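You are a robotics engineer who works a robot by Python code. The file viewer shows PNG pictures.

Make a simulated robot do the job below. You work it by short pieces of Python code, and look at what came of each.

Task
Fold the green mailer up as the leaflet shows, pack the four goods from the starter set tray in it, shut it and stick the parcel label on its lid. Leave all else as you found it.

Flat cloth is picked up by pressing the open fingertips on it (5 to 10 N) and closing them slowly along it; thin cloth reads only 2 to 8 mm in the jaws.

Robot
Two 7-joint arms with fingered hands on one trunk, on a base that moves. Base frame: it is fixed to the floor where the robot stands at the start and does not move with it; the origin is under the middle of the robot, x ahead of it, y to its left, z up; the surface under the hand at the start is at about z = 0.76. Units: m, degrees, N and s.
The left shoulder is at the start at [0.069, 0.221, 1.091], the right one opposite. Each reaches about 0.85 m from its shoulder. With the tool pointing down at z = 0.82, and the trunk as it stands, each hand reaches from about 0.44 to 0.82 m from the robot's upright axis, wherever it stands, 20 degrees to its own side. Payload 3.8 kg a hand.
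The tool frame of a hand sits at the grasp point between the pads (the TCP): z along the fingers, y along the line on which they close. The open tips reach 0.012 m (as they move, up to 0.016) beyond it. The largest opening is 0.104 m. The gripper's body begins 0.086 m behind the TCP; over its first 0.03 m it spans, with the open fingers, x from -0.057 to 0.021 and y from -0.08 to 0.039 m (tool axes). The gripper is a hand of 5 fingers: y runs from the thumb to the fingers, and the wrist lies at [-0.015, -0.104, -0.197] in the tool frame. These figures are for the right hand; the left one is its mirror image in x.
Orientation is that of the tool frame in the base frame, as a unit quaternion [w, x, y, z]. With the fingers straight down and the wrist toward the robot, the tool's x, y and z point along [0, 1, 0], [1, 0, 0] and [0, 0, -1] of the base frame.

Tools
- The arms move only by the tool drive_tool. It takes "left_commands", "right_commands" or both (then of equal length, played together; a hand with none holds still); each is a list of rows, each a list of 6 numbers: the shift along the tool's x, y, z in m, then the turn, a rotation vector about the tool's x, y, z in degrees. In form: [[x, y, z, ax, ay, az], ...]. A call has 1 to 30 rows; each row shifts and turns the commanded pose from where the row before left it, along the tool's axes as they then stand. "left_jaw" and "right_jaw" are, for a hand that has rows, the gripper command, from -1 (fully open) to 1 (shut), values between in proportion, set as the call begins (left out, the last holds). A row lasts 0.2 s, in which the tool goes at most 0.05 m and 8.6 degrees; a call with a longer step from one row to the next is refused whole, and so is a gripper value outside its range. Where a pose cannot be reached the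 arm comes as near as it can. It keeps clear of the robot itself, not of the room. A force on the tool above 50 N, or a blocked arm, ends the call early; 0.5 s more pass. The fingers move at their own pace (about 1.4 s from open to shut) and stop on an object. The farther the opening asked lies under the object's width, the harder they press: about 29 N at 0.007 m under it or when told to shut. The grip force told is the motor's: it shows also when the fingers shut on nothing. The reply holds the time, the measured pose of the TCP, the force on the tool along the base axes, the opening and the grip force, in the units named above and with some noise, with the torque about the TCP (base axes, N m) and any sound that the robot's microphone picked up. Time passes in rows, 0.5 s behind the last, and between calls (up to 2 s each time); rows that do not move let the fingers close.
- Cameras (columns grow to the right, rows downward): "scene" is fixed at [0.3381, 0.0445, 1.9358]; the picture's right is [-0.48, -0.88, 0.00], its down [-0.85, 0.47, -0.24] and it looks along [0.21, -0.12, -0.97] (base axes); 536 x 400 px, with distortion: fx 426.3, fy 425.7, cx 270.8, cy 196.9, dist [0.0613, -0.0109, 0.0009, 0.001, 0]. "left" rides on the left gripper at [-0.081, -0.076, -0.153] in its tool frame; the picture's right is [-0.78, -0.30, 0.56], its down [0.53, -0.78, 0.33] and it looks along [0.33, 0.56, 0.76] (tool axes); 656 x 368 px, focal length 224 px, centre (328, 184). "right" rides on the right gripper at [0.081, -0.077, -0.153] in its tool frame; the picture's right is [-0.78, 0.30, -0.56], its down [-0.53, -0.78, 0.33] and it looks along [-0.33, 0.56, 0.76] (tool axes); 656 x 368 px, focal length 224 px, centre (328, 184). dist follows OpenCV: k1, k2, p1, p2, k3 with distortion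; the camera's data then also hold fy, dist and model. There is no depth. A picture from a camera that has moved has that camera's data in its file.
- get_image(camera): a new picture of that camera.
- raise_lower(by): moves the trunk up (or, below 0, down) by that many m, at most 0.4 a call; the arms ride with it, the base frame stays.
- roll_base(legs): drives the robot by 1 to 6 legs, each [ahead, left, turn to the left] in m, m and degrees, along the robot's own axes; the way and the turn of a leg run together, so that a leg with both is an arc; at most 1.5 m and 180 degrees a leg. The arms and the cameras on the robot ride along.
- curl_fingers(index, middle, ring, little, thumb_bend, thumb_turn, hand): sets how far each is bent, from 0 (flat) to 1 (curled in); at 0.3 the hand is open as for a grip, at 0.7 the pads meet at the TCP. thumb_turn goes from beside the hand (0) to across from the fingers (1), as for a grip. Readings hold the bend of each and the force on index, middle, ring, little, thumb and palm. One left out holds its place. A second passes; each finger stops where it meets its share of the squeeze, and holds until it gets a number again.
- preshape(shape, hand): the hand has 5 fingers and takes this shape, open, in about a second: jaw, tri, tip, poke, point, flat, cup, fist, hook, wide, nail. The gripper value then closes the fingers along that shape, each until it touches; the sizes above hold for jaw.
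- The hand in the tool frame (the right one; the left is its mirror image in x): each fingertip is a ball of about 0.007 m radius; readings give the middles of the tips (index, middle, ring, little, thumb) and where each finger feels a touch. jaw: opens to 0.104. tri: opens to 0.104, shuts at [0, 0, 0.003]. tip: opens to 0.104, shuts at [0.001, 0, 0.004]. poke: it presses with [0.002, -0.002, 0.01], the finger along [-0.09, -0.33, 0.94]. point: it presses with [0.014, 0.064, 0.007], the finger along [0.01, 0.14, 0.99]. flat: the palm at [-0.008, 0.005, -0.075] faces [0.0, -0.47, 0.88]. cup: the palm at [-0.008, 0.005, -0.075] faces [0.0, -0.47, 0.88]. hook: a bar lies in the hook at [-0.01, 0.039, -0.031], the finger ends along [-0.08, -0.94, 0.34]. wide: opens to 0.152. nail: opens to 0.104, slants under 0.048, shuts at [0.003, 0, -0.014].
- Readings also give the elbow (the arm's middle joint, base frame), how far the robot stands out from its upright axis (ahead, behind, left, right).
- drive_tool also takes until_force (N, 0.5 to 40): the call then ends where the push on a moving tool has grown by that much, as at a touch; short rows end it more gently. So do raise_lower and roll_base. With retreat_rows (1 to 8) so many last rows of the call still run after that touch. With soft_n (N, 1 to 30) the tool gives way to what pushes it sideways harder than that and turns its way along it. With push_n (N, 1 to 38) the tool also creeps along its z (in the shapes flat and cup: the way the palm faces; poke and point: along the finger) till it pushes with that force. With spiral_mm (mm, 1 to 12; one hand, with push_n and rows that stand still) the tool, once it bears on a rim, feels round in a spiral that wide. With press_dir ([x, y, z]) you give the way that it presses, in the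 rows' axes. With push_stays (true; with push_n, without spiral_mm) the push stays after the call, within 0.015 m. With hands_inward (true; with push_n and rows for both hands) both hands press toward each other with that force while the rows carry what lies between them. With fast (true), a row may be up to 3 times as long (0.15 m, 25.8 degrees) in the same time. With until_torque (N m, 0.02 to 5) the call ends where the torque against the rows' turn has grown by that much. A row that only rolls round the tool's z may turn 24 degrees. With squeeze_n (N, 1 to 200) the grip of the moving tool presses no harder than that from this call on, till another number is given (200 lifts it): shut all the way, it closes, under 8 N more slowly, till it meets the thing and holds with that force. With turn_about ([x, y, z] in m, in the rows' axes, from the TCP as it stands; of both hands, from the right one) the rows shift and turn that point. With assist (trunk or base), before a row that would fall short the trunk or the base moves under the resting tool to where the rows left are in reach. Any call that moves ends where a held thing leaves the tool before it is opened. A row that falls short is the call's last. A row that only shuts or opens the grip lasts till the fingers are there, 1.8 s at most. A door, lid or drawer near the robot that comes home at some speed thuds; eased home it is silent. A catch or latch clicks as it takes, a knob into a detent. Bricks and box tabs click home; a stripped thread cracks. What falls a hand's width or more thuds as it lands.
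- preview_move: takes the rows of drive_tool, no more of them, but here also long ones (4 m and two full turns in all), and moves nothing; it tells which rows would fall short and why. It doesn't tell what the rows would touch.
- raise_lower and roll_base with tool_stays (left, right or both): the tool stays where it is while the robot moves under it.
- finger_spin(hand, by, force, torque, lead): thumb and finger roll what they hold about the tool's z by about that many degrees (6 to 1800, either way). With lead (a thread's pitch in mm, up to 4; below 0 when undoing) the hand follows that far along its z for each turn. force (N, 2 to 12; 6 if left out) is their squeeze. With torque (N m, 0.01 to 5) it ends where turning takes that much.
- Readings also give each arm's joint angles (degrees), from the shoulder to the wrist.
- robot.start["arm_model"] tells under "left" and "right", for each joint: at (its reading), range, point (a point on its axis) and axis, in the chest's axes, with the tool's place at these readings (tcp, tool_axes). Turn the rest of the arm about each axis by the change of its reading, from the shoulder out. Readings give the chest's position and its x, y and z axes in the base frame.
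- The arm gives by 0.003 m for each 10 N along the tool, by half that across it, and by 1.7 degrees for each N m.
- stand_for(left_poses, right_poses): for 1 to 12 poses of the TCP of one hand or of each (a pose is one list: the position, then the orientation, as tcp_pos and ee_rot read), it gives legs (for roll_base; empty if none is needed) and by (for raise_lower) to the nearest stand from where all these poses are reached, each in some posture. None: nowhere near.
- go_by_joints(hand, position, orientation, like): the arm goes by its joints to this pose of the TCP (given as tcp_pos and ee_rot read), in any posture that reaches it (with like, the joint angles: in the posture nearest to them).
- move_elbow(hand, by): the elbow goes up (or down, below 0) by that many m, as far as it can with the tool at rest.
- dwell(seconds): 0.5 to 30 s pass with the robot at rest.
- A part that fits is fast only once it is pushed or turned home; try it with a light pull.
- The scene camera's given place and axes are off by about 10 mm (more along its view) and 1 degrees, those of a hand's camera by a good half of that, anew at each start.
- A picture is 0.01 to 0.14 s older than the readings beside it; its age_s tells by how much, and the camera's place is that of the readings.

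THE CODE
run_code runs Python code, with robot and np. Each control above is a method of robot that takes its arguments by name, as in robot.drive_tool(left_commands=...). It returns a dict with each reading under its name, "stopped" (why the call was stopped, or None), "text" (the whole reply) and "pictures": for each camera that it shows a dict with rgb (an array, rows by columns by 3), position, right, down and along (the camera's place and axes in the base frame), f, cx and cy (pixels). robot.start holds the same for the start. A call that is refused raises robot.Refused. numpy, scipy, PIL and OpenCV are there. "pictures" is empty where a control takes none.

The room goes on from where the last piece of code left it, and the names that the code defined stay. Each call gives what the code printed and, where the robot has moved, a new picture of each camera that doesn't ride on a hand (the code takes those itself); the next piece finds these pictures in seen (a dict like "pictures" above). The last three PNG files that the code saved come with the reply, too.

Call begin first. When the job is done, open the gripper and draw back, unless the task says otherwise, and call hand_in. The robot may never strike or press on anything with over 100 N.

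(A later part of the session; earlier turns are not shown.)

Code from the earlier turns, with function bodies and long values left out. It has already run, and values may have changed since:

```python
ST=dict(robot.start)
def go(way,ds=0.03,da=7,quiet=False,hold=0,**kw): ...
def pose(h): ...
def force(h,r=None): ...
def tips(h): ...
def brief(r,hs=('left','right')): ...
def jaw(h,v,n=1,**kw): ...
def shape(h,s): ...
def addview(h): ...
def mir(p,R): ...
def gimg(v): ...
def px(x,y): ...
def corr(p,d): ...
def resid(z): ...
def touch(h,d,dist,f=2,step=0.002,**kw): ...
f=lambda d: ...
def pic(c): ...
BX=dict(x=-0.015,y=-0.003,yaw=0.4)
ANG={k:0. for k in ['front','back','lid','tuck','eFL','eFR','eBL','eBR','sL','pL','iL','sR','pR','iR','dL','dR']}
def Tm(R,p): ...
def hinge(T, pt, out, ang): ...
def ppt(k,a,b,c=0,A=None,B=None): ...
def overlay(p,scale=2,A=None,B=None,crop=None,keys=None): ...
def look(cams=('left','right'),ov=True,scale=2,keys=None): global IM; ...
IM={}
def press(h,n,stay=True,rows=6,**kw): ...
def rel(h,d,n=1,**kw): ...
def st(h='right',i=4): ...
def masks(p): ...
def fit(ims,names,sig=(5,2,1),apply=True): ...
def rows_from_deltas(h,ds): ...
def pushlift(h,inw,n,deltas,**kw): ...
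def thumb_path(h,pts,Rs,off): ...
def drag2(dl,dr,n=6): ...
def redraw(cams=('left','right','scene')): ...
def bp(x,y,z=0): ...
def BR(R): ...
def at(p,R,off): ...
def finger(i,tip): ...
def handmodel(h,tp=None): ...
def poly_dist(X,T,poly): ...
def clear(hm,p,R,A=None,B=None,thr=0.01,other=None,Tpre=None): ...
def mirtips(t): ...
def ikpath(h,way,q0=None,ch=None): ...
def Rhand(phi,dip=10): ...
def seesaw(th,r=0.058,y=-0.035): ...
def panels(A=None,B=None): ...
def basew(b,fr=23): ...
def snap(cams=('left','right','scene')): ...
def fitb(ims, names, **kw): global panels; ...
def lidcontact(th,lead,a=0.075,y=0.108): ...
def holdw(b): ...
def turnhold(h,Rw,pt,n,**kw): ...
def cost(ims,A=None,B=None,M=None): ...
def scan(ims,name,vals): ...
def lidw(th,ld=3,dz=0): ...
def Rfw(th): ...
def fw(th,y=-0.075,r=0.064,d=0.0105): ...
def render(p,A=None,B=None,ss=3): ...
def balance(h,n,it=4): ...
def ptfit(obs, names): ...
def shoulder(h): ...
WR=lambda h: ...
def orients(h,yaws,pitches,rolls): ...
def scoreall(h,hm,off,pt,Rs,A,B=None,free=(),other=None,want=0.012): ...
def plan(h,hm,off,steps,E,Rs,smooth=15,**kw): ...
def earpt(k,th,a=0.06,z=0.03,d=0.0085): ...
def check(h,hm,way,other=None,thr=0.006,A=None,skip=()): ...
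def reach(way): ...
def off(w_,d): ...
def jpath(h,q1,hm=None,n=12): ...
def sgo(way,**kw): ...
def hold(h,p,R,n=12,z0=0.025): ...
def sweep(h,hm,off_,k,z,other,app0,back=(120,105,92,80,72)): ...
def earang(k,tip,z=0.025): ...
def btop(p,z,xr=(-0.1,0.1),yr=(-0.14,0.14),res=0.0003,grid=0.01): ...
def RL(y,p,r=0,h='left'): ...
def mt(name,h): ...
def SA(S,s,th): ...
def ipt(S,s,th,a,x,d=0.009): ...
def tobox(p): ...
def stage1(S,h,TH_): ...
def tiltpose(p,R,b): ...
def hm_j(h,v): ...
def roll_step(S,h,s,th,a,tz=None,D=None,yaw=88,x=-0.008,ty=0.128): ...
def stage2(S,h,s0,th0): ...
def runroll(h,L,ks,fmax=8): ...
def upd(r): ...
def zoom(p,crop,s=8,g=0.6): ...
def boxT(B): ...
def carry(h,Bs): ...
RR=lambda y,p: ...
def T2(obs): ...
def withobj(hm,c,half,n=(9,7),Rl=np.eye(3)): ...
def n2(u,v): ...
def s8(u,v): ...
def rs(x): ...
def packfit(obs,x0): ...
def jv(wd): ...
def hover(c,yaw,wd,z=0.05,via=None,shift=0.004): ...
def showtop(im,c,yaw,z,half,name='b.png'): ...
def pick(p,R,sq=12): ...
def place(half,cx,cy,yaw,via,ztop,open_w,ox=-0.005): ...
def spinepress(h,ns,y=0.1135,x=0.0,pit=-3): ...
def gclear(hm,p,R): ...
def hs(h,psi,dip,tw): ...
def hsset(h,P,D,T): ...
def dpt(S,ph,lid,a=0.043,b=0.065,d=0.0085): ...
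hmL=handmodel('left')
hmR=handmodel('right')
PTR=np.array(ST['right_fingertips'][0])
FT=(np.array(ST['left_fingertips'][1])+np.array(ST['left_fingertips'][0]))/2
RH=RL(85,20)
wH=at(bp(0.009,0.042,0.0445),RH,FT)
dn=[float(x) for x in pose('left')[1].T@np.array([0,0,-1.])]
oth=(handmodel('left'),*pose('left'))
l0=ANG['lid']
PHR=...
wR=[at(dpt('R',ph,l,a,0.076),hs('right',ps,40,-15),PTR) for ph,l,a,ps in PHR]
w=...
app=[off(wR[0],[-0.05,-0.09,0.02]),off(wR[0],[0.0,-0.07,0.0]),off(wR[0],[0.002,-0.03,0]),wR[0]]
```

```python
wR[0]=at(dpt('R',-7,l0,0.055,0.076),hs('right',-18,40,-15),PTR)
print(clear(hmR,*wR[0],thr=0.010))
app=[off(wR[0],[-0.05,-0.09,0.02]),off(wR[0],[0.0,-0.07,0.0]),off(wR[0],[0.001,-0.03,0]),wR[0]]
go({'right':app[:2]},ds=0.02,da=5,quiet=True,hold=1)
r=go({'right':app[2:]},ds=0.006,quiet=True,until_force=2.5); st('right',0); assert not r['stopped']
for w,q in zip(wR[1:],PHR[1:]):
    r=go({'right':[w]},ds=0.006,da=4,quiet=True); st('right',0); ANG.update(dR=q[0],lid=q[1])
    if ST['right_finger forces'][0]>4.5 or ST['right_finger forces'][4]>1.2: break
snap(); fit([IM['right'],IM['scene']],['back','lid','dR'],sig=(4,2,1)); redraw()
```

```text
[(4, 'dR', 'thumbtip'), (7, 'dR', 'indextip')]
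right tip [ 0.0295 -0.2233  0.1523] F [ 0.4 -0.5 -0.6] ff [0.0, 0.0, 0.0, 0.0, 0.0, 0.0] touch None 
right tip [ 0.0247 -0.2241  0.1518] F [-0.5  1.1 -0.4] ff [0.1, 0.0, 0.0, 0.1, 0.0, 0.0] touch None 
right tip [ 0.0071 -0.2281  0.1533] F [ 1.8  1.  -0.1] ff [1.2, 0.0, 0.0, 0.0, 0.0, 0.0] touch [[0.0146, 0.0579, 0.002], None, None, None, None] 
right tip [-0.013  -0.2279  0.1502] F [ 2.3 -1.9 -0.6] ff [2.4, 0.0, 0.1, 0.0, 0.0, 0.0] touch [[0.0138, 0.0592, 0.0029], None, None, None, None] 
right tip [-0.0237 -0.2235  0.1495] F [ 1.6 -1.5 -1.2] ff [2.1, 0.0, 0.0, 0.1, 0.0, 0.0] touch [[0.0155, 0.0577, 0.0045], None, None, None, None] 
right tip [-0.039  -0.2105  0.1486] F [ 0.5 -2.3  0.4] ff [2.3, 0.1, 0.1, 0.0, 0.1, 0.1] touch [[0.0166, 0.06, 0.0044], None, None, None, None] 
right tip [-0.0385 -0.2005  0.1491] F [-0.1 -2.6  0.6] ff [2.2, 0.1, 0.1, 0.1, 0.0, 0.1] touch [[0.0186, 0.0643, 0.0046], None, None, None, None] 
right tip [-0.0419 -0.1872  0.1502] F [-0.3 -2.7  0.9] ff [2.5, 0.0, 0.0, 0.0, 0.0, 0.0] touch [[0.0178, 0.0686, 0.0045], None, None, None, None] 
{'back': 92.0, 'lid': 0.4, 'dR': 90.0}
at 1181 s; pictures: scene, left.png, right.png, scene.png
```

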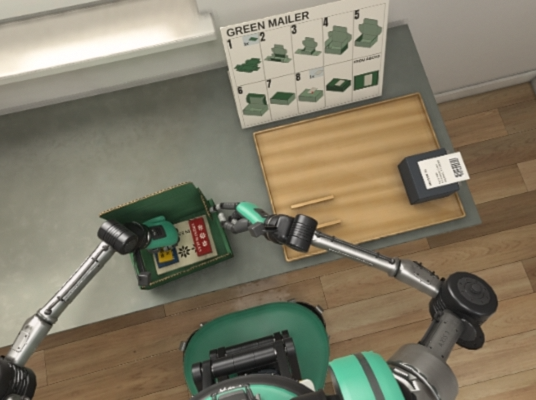

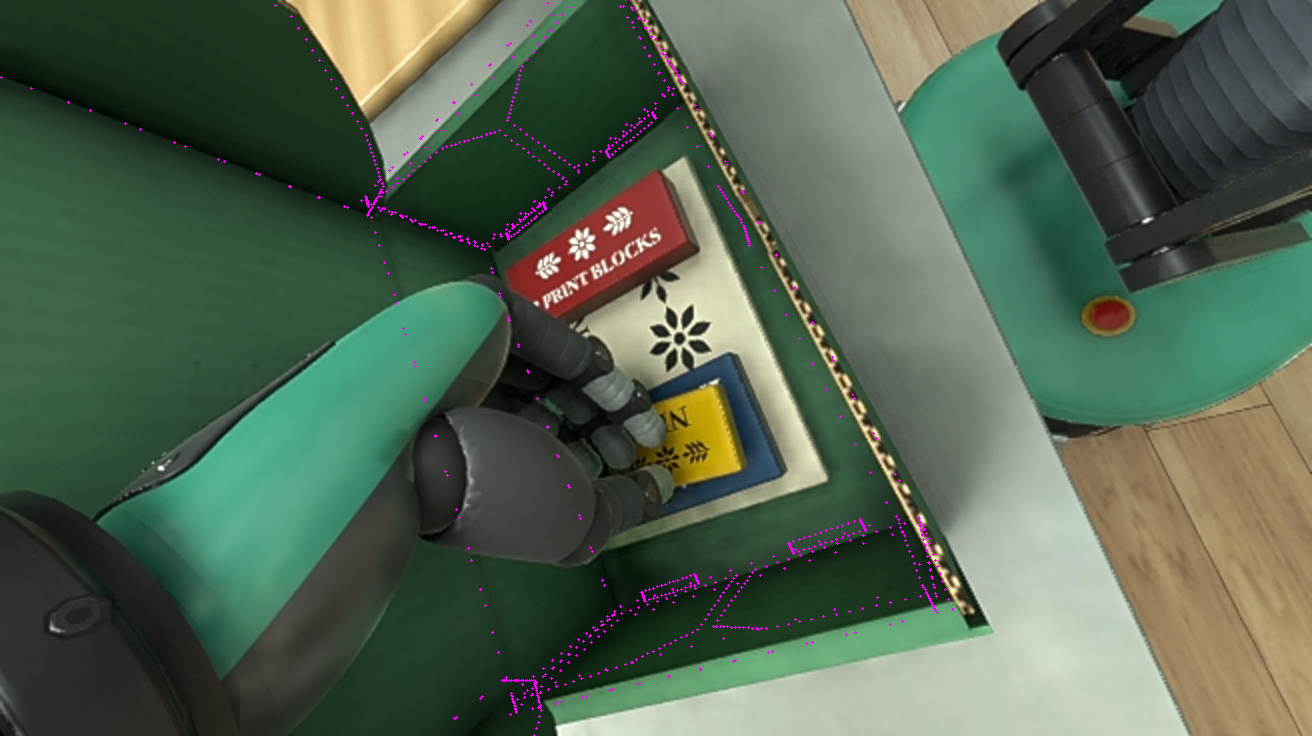

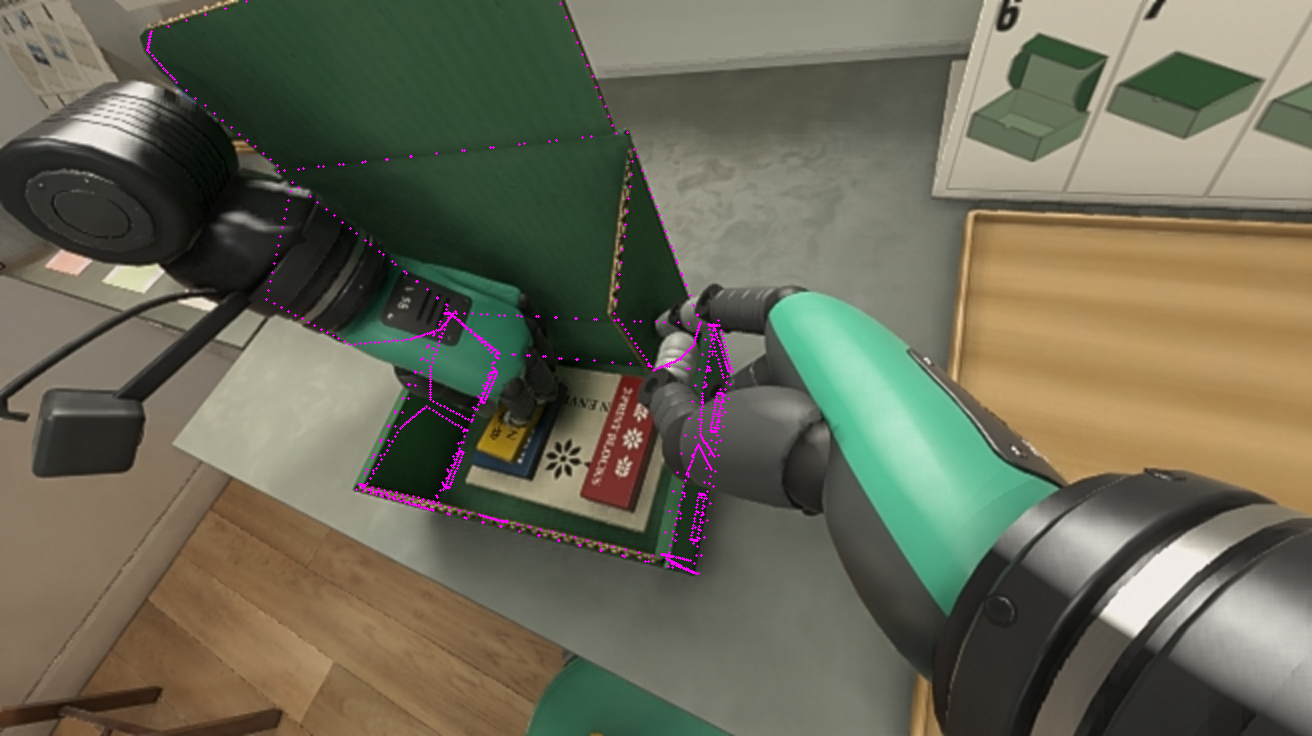

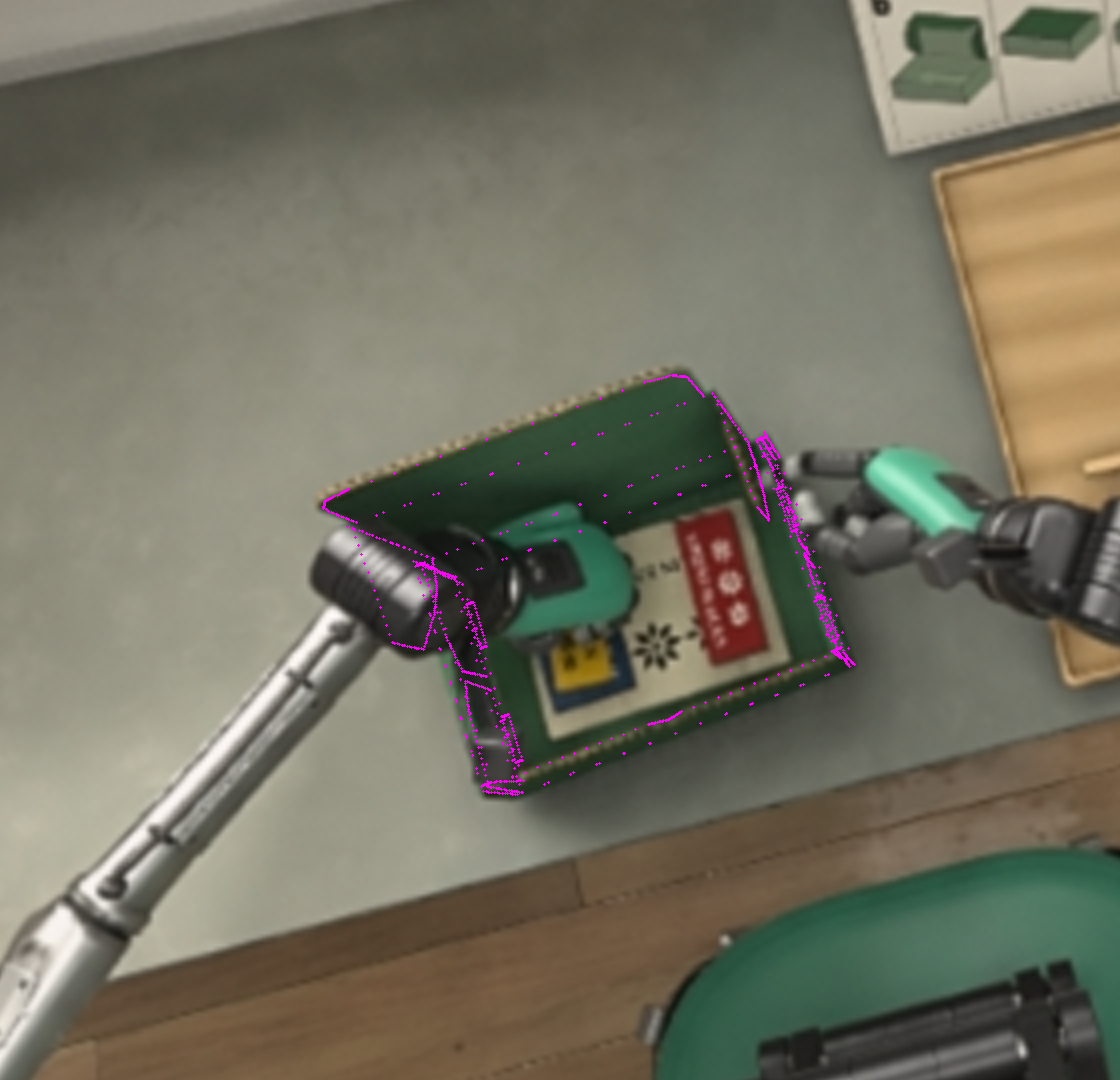

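```python
import inspect
print(pose('right')[0],pose('left')[0],force('left'),force('right'))
hmR=handmodel('right'); hmL=handmodel('left')
oth=(hmL,*pose('left'))
PH3=[(103,-1,0.048,0),(115,-4,0.049,5),(126,-7,0.050,10)]
W3=[]
for ph,l,a,ps in PH3:
    q=at(dpt('R',ph,l,a,0.078),hs('right',ps,40,-15),PTR); W3.append(q)
    print(ph,q[0].round(3),clear(hmR,*q,A={'dR':ph,'lid':l},thr=0.008,other=oth))
print(reach({'right':W3}))
snap(); redraw()
```

```text
[-0.106  -0.2025  0.1524] [-0.0853 -0.0305  0.0476] [-0.1309 -2.305  14.7   ] [-0.3469 -2.6701  0.9   ]
103 [-0.109 -0.184  0.156] [(1, 'dR', 'indextip')]
115 [-0.106 -0.168  0.159] [(0, 'dR', 'indextip')]
126 [-0.101 -0.152  0.161] [(0, 'dR', 'indextip')]
True
at 1181 s; pictures: scene, left.png, right.png, scene.png
```

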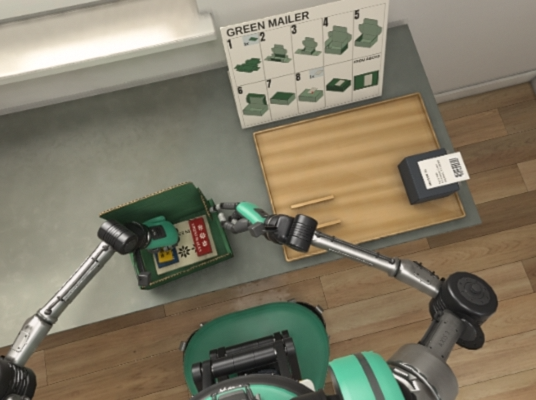

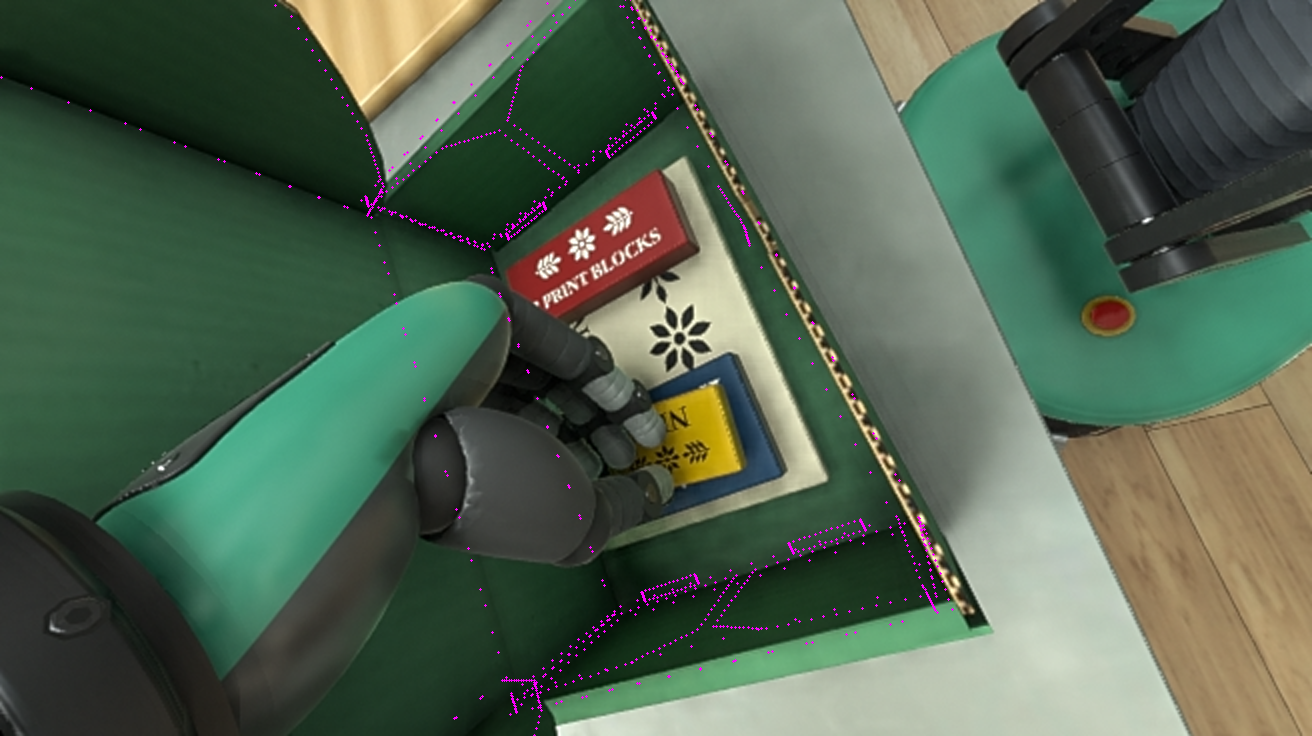

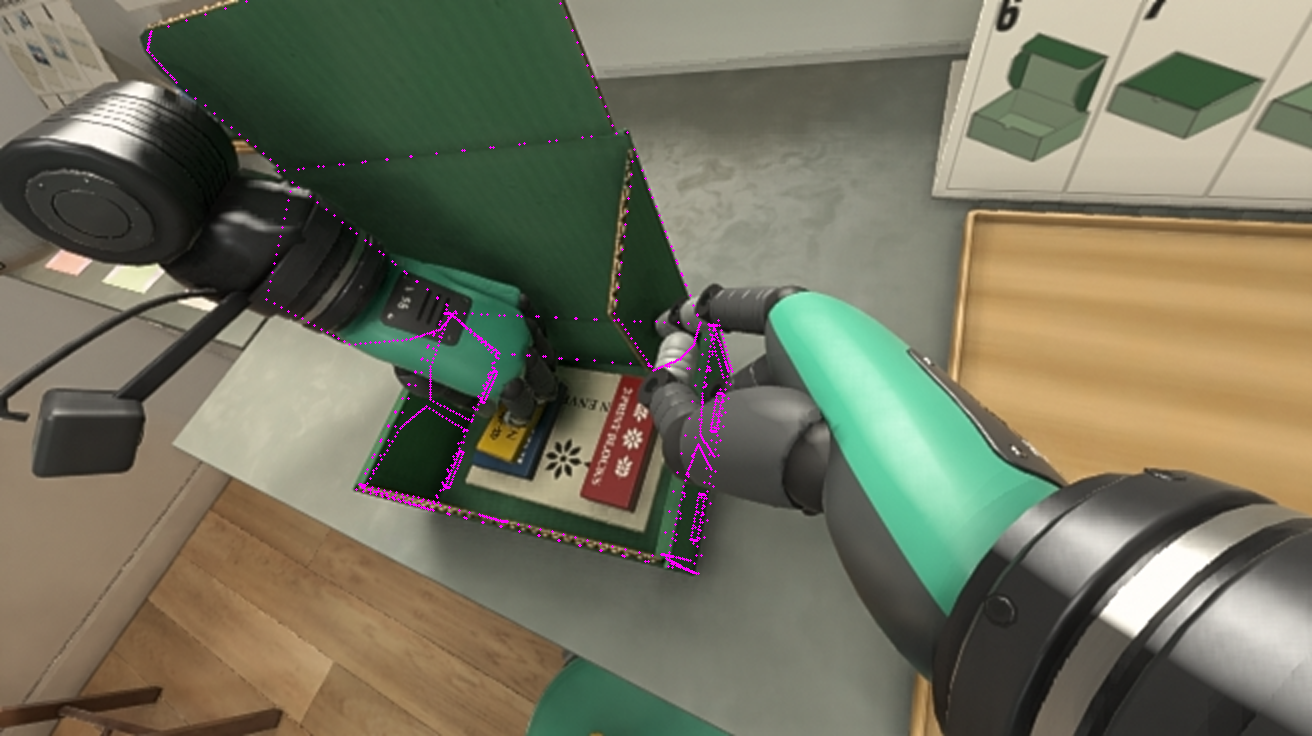

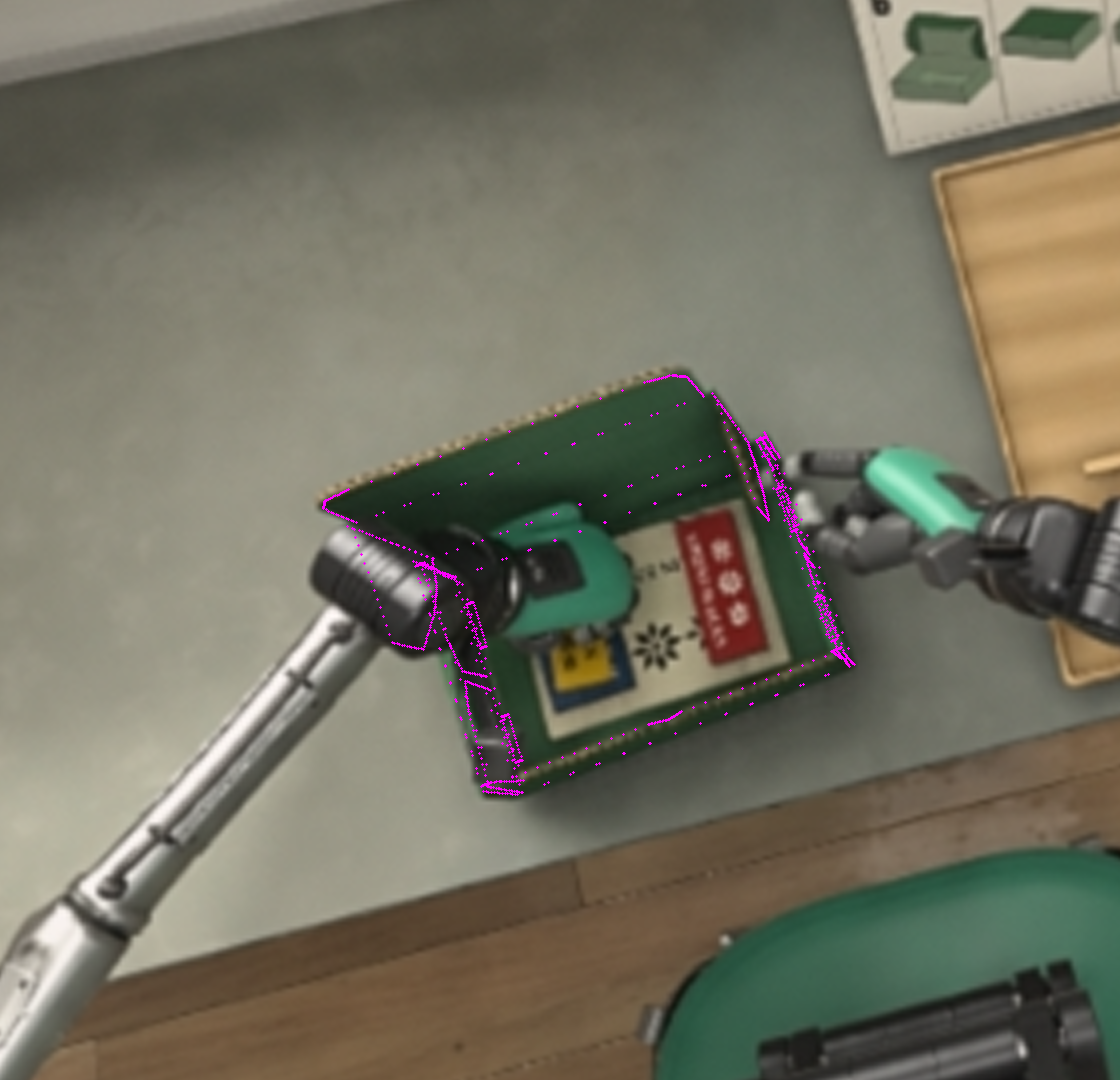

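```python
for q in W3:
    r=go({'right':[q]},ds=0.008,da=3,hold=2)
    if r['stopped']: break
snap(); ANG['dR']=124; ANG['lid']=-6
fit([IM['right'],IM['scene']],['dR','lid','x','y','yaw']); redraw()
```

```text
right p [-0.1087 -0.1842  0.1552] F [-0.5 -1.5  0.2] w 0.0959 g 0.1 ff [2.2, 0.0, 0.0, 0.0, 0.0, 0.1] j [32, 52, -55, 124, 40, -44, 88]
right p [-0.107  -0.1667  0.1599] F [-0.6 -2.6 -1.6] w 0.0959 g 0.1 ff [2.2, 0.0, 0.0, 0.0, 0.0, 0.0] j [30, 47, -54, 126, 30, -50, 97]
right p [-0.0988 -0.153   0.1607] F [ 0.4 -1.8 -1.1] w 0.0 g 0.0 ff [2.3, 0.0, 0.1, 0.0, 0.0, 0.1] j [29, 42, -54, 125, 22, -55, 103]
{'dR': 124.0, 'lid': -4.8, 'x': -0.0765, 'y': -0.0772, 'yaw': 7.6}
at 1185 s; pictures: scene, left.png, right.png, scene.png
```

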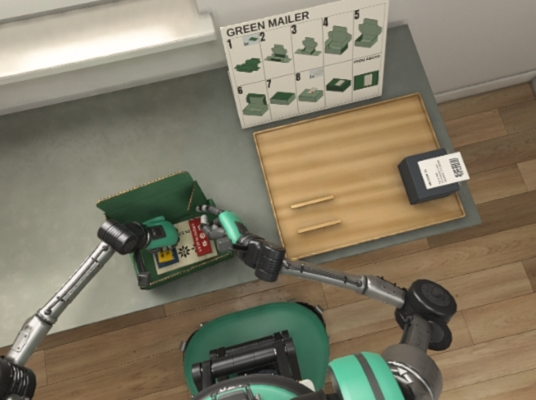

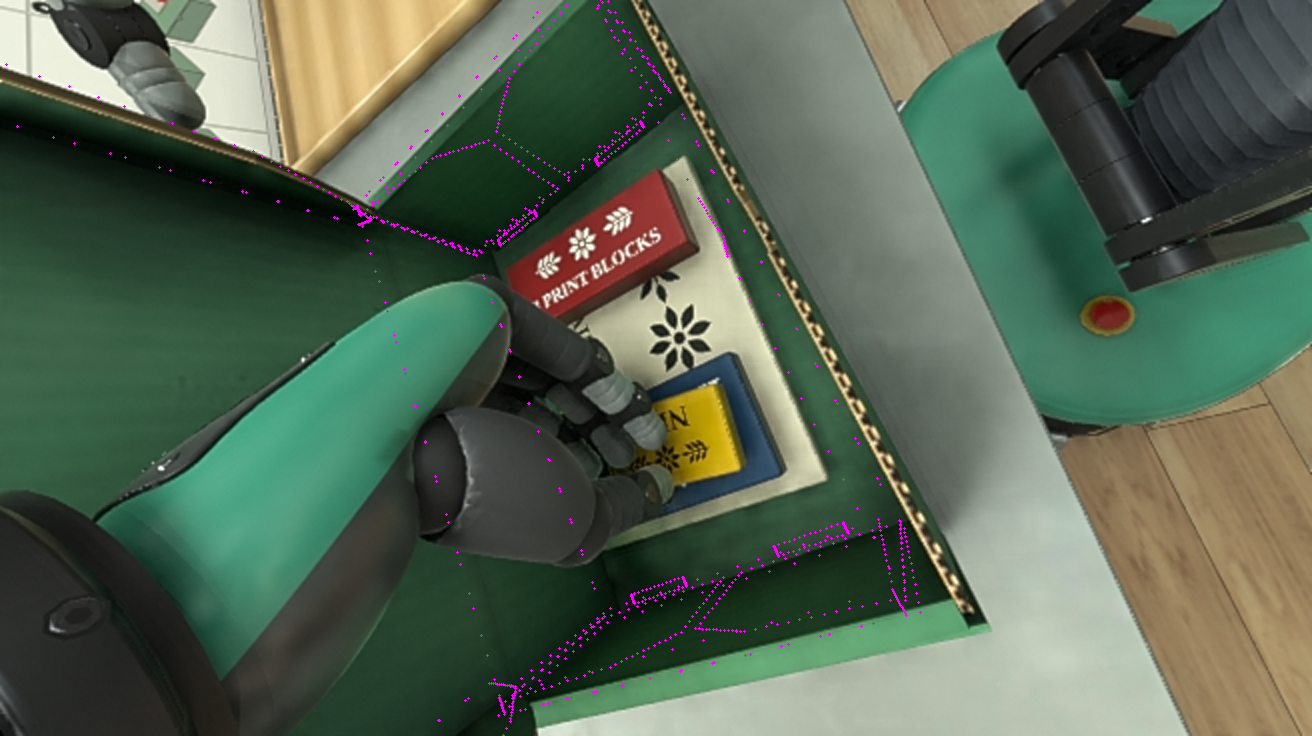

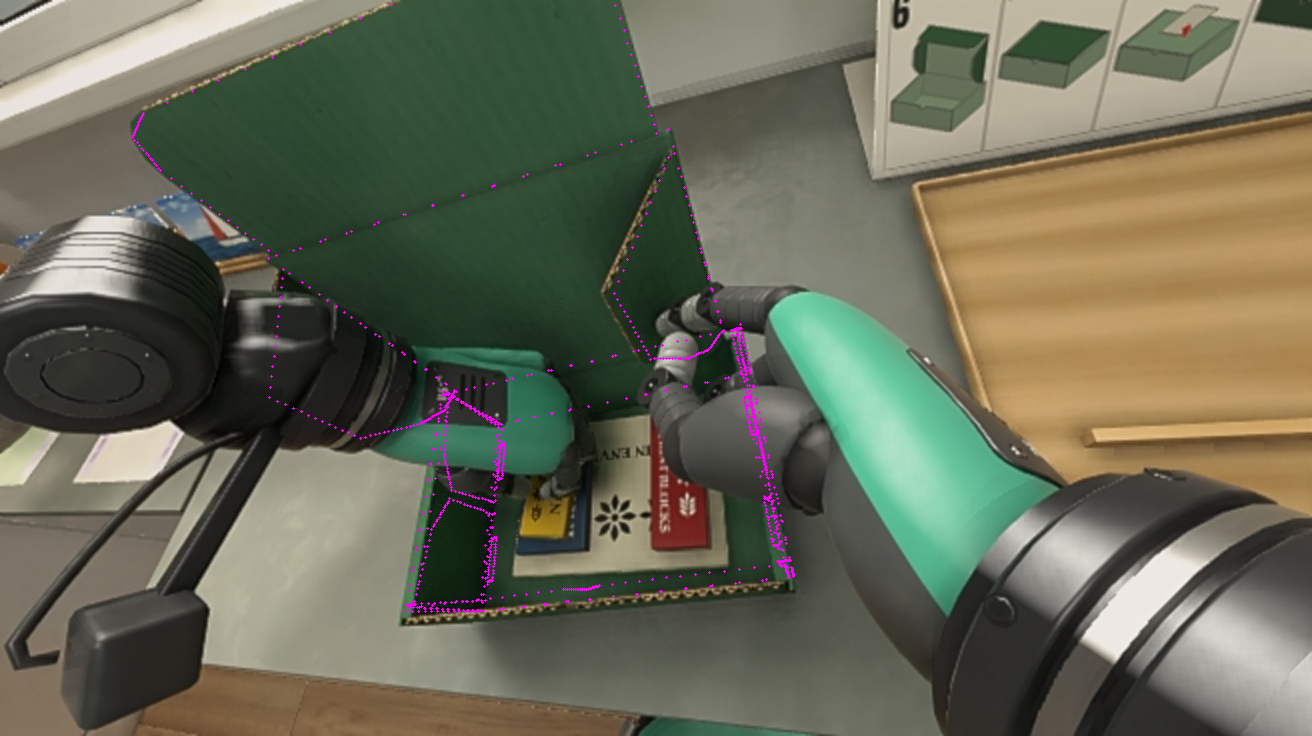

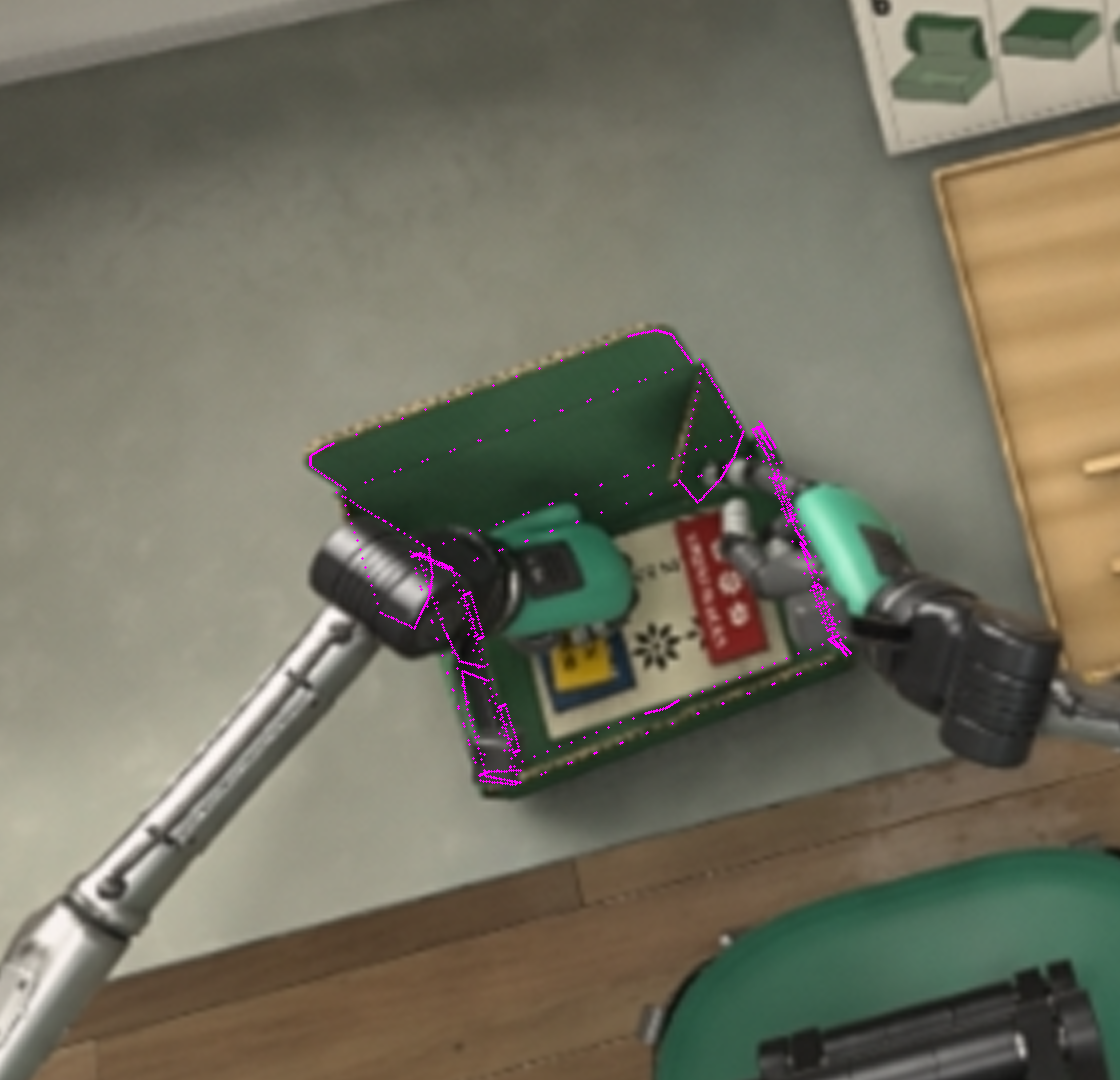

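```python
BX.update(x=-0.0837,y=-0.078,yaw=7.4); ANG['back']=87; ANG['lid']=0
fit([IM['right'],IM['scene']],['dR','lid','back'])
A_=dict(ANG)
tipw=pose('right')[0]+pose('right')[1]@PTR
T_=panels()['dR'][0]; print('contact in flap',(np.linalg.inv(T_)@np.r_[tipw,1]).round(4))
q=at(dpt('R',129.5,ANG['lid']-1,0.049,0.078),hs('right',11,40,-15),PTR)
print(q[0]-pose('right')[0],clear(hmR,*q,A={'dR':129.5,'lid':ANG['lid']-1},thr=0.008,other=oth))
```

```text
{'dR': 124.0, 'lid': -0.6, 'back': 87.4}
contact in flap [ 0.0511  0.0791 -0.0089  1.    ]
[ 0.0051  0.0052 -0.0007] [(0, 'dR', 'indextip')]
at 1185 s; pictures: none, as the robot has not moved
```

```python
r=go({'right':[q]},ds=0.004,da=3,hold=2)
snap(('right','scene')); ANG['dR']=128; fit([IM['right'],IM['scene']],['dR','lid','back'])
ANG['back']=90
WB=[at(dpt('R',ph,l,a,0.078),hs('right',ps,40,-15),PTR) for ph,l,a,ps in [(112,-2,0.049,5),(97,-1,0.049,0),(80,-1,0.05,-5),(62,-1,0.052,-5)]]
WB.append(off(WB[-1],[-0.02,-0.04,0.01]))
print(reach({'right':WB}))
r=go({'right':WB},ds=0.008,da=3)
snap(); ANG['dR']=86; fit([IM['right'],IM['scene']],['dR','lid','back','x','y','yaw']); redraw()
```

```text
right p [-0.0942 -0.1476  0.1601] F [-0.  -2.4  0.1] w 0.096 g 0.1 ff [2.2, 0.1, 0.0, 0.1, 0.0, 0.0] j [30, 40, -55, 124, 20, -56, 104]
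{'dR': 128.0, 'lid': 0.7, 'back': 85.2}
True
right p [-0.1055 -0.2623  0.1682] F [-0.1 -0.  -0.6] w 0.0001 g 0.1 ff [0.0, 0.0, 0.1, 0.0, 0.0, 0.0] j [36, 68, -54, 122, 69, -33, 65]
{'dR': 86.0, 'lid': -7.9, 'back': 94.7, 'x': -0.0766, 'y': -0.0765, 'yaw': 7.5}
at 1191 s; pictures: scene, left.png, right.png, scene.png
```

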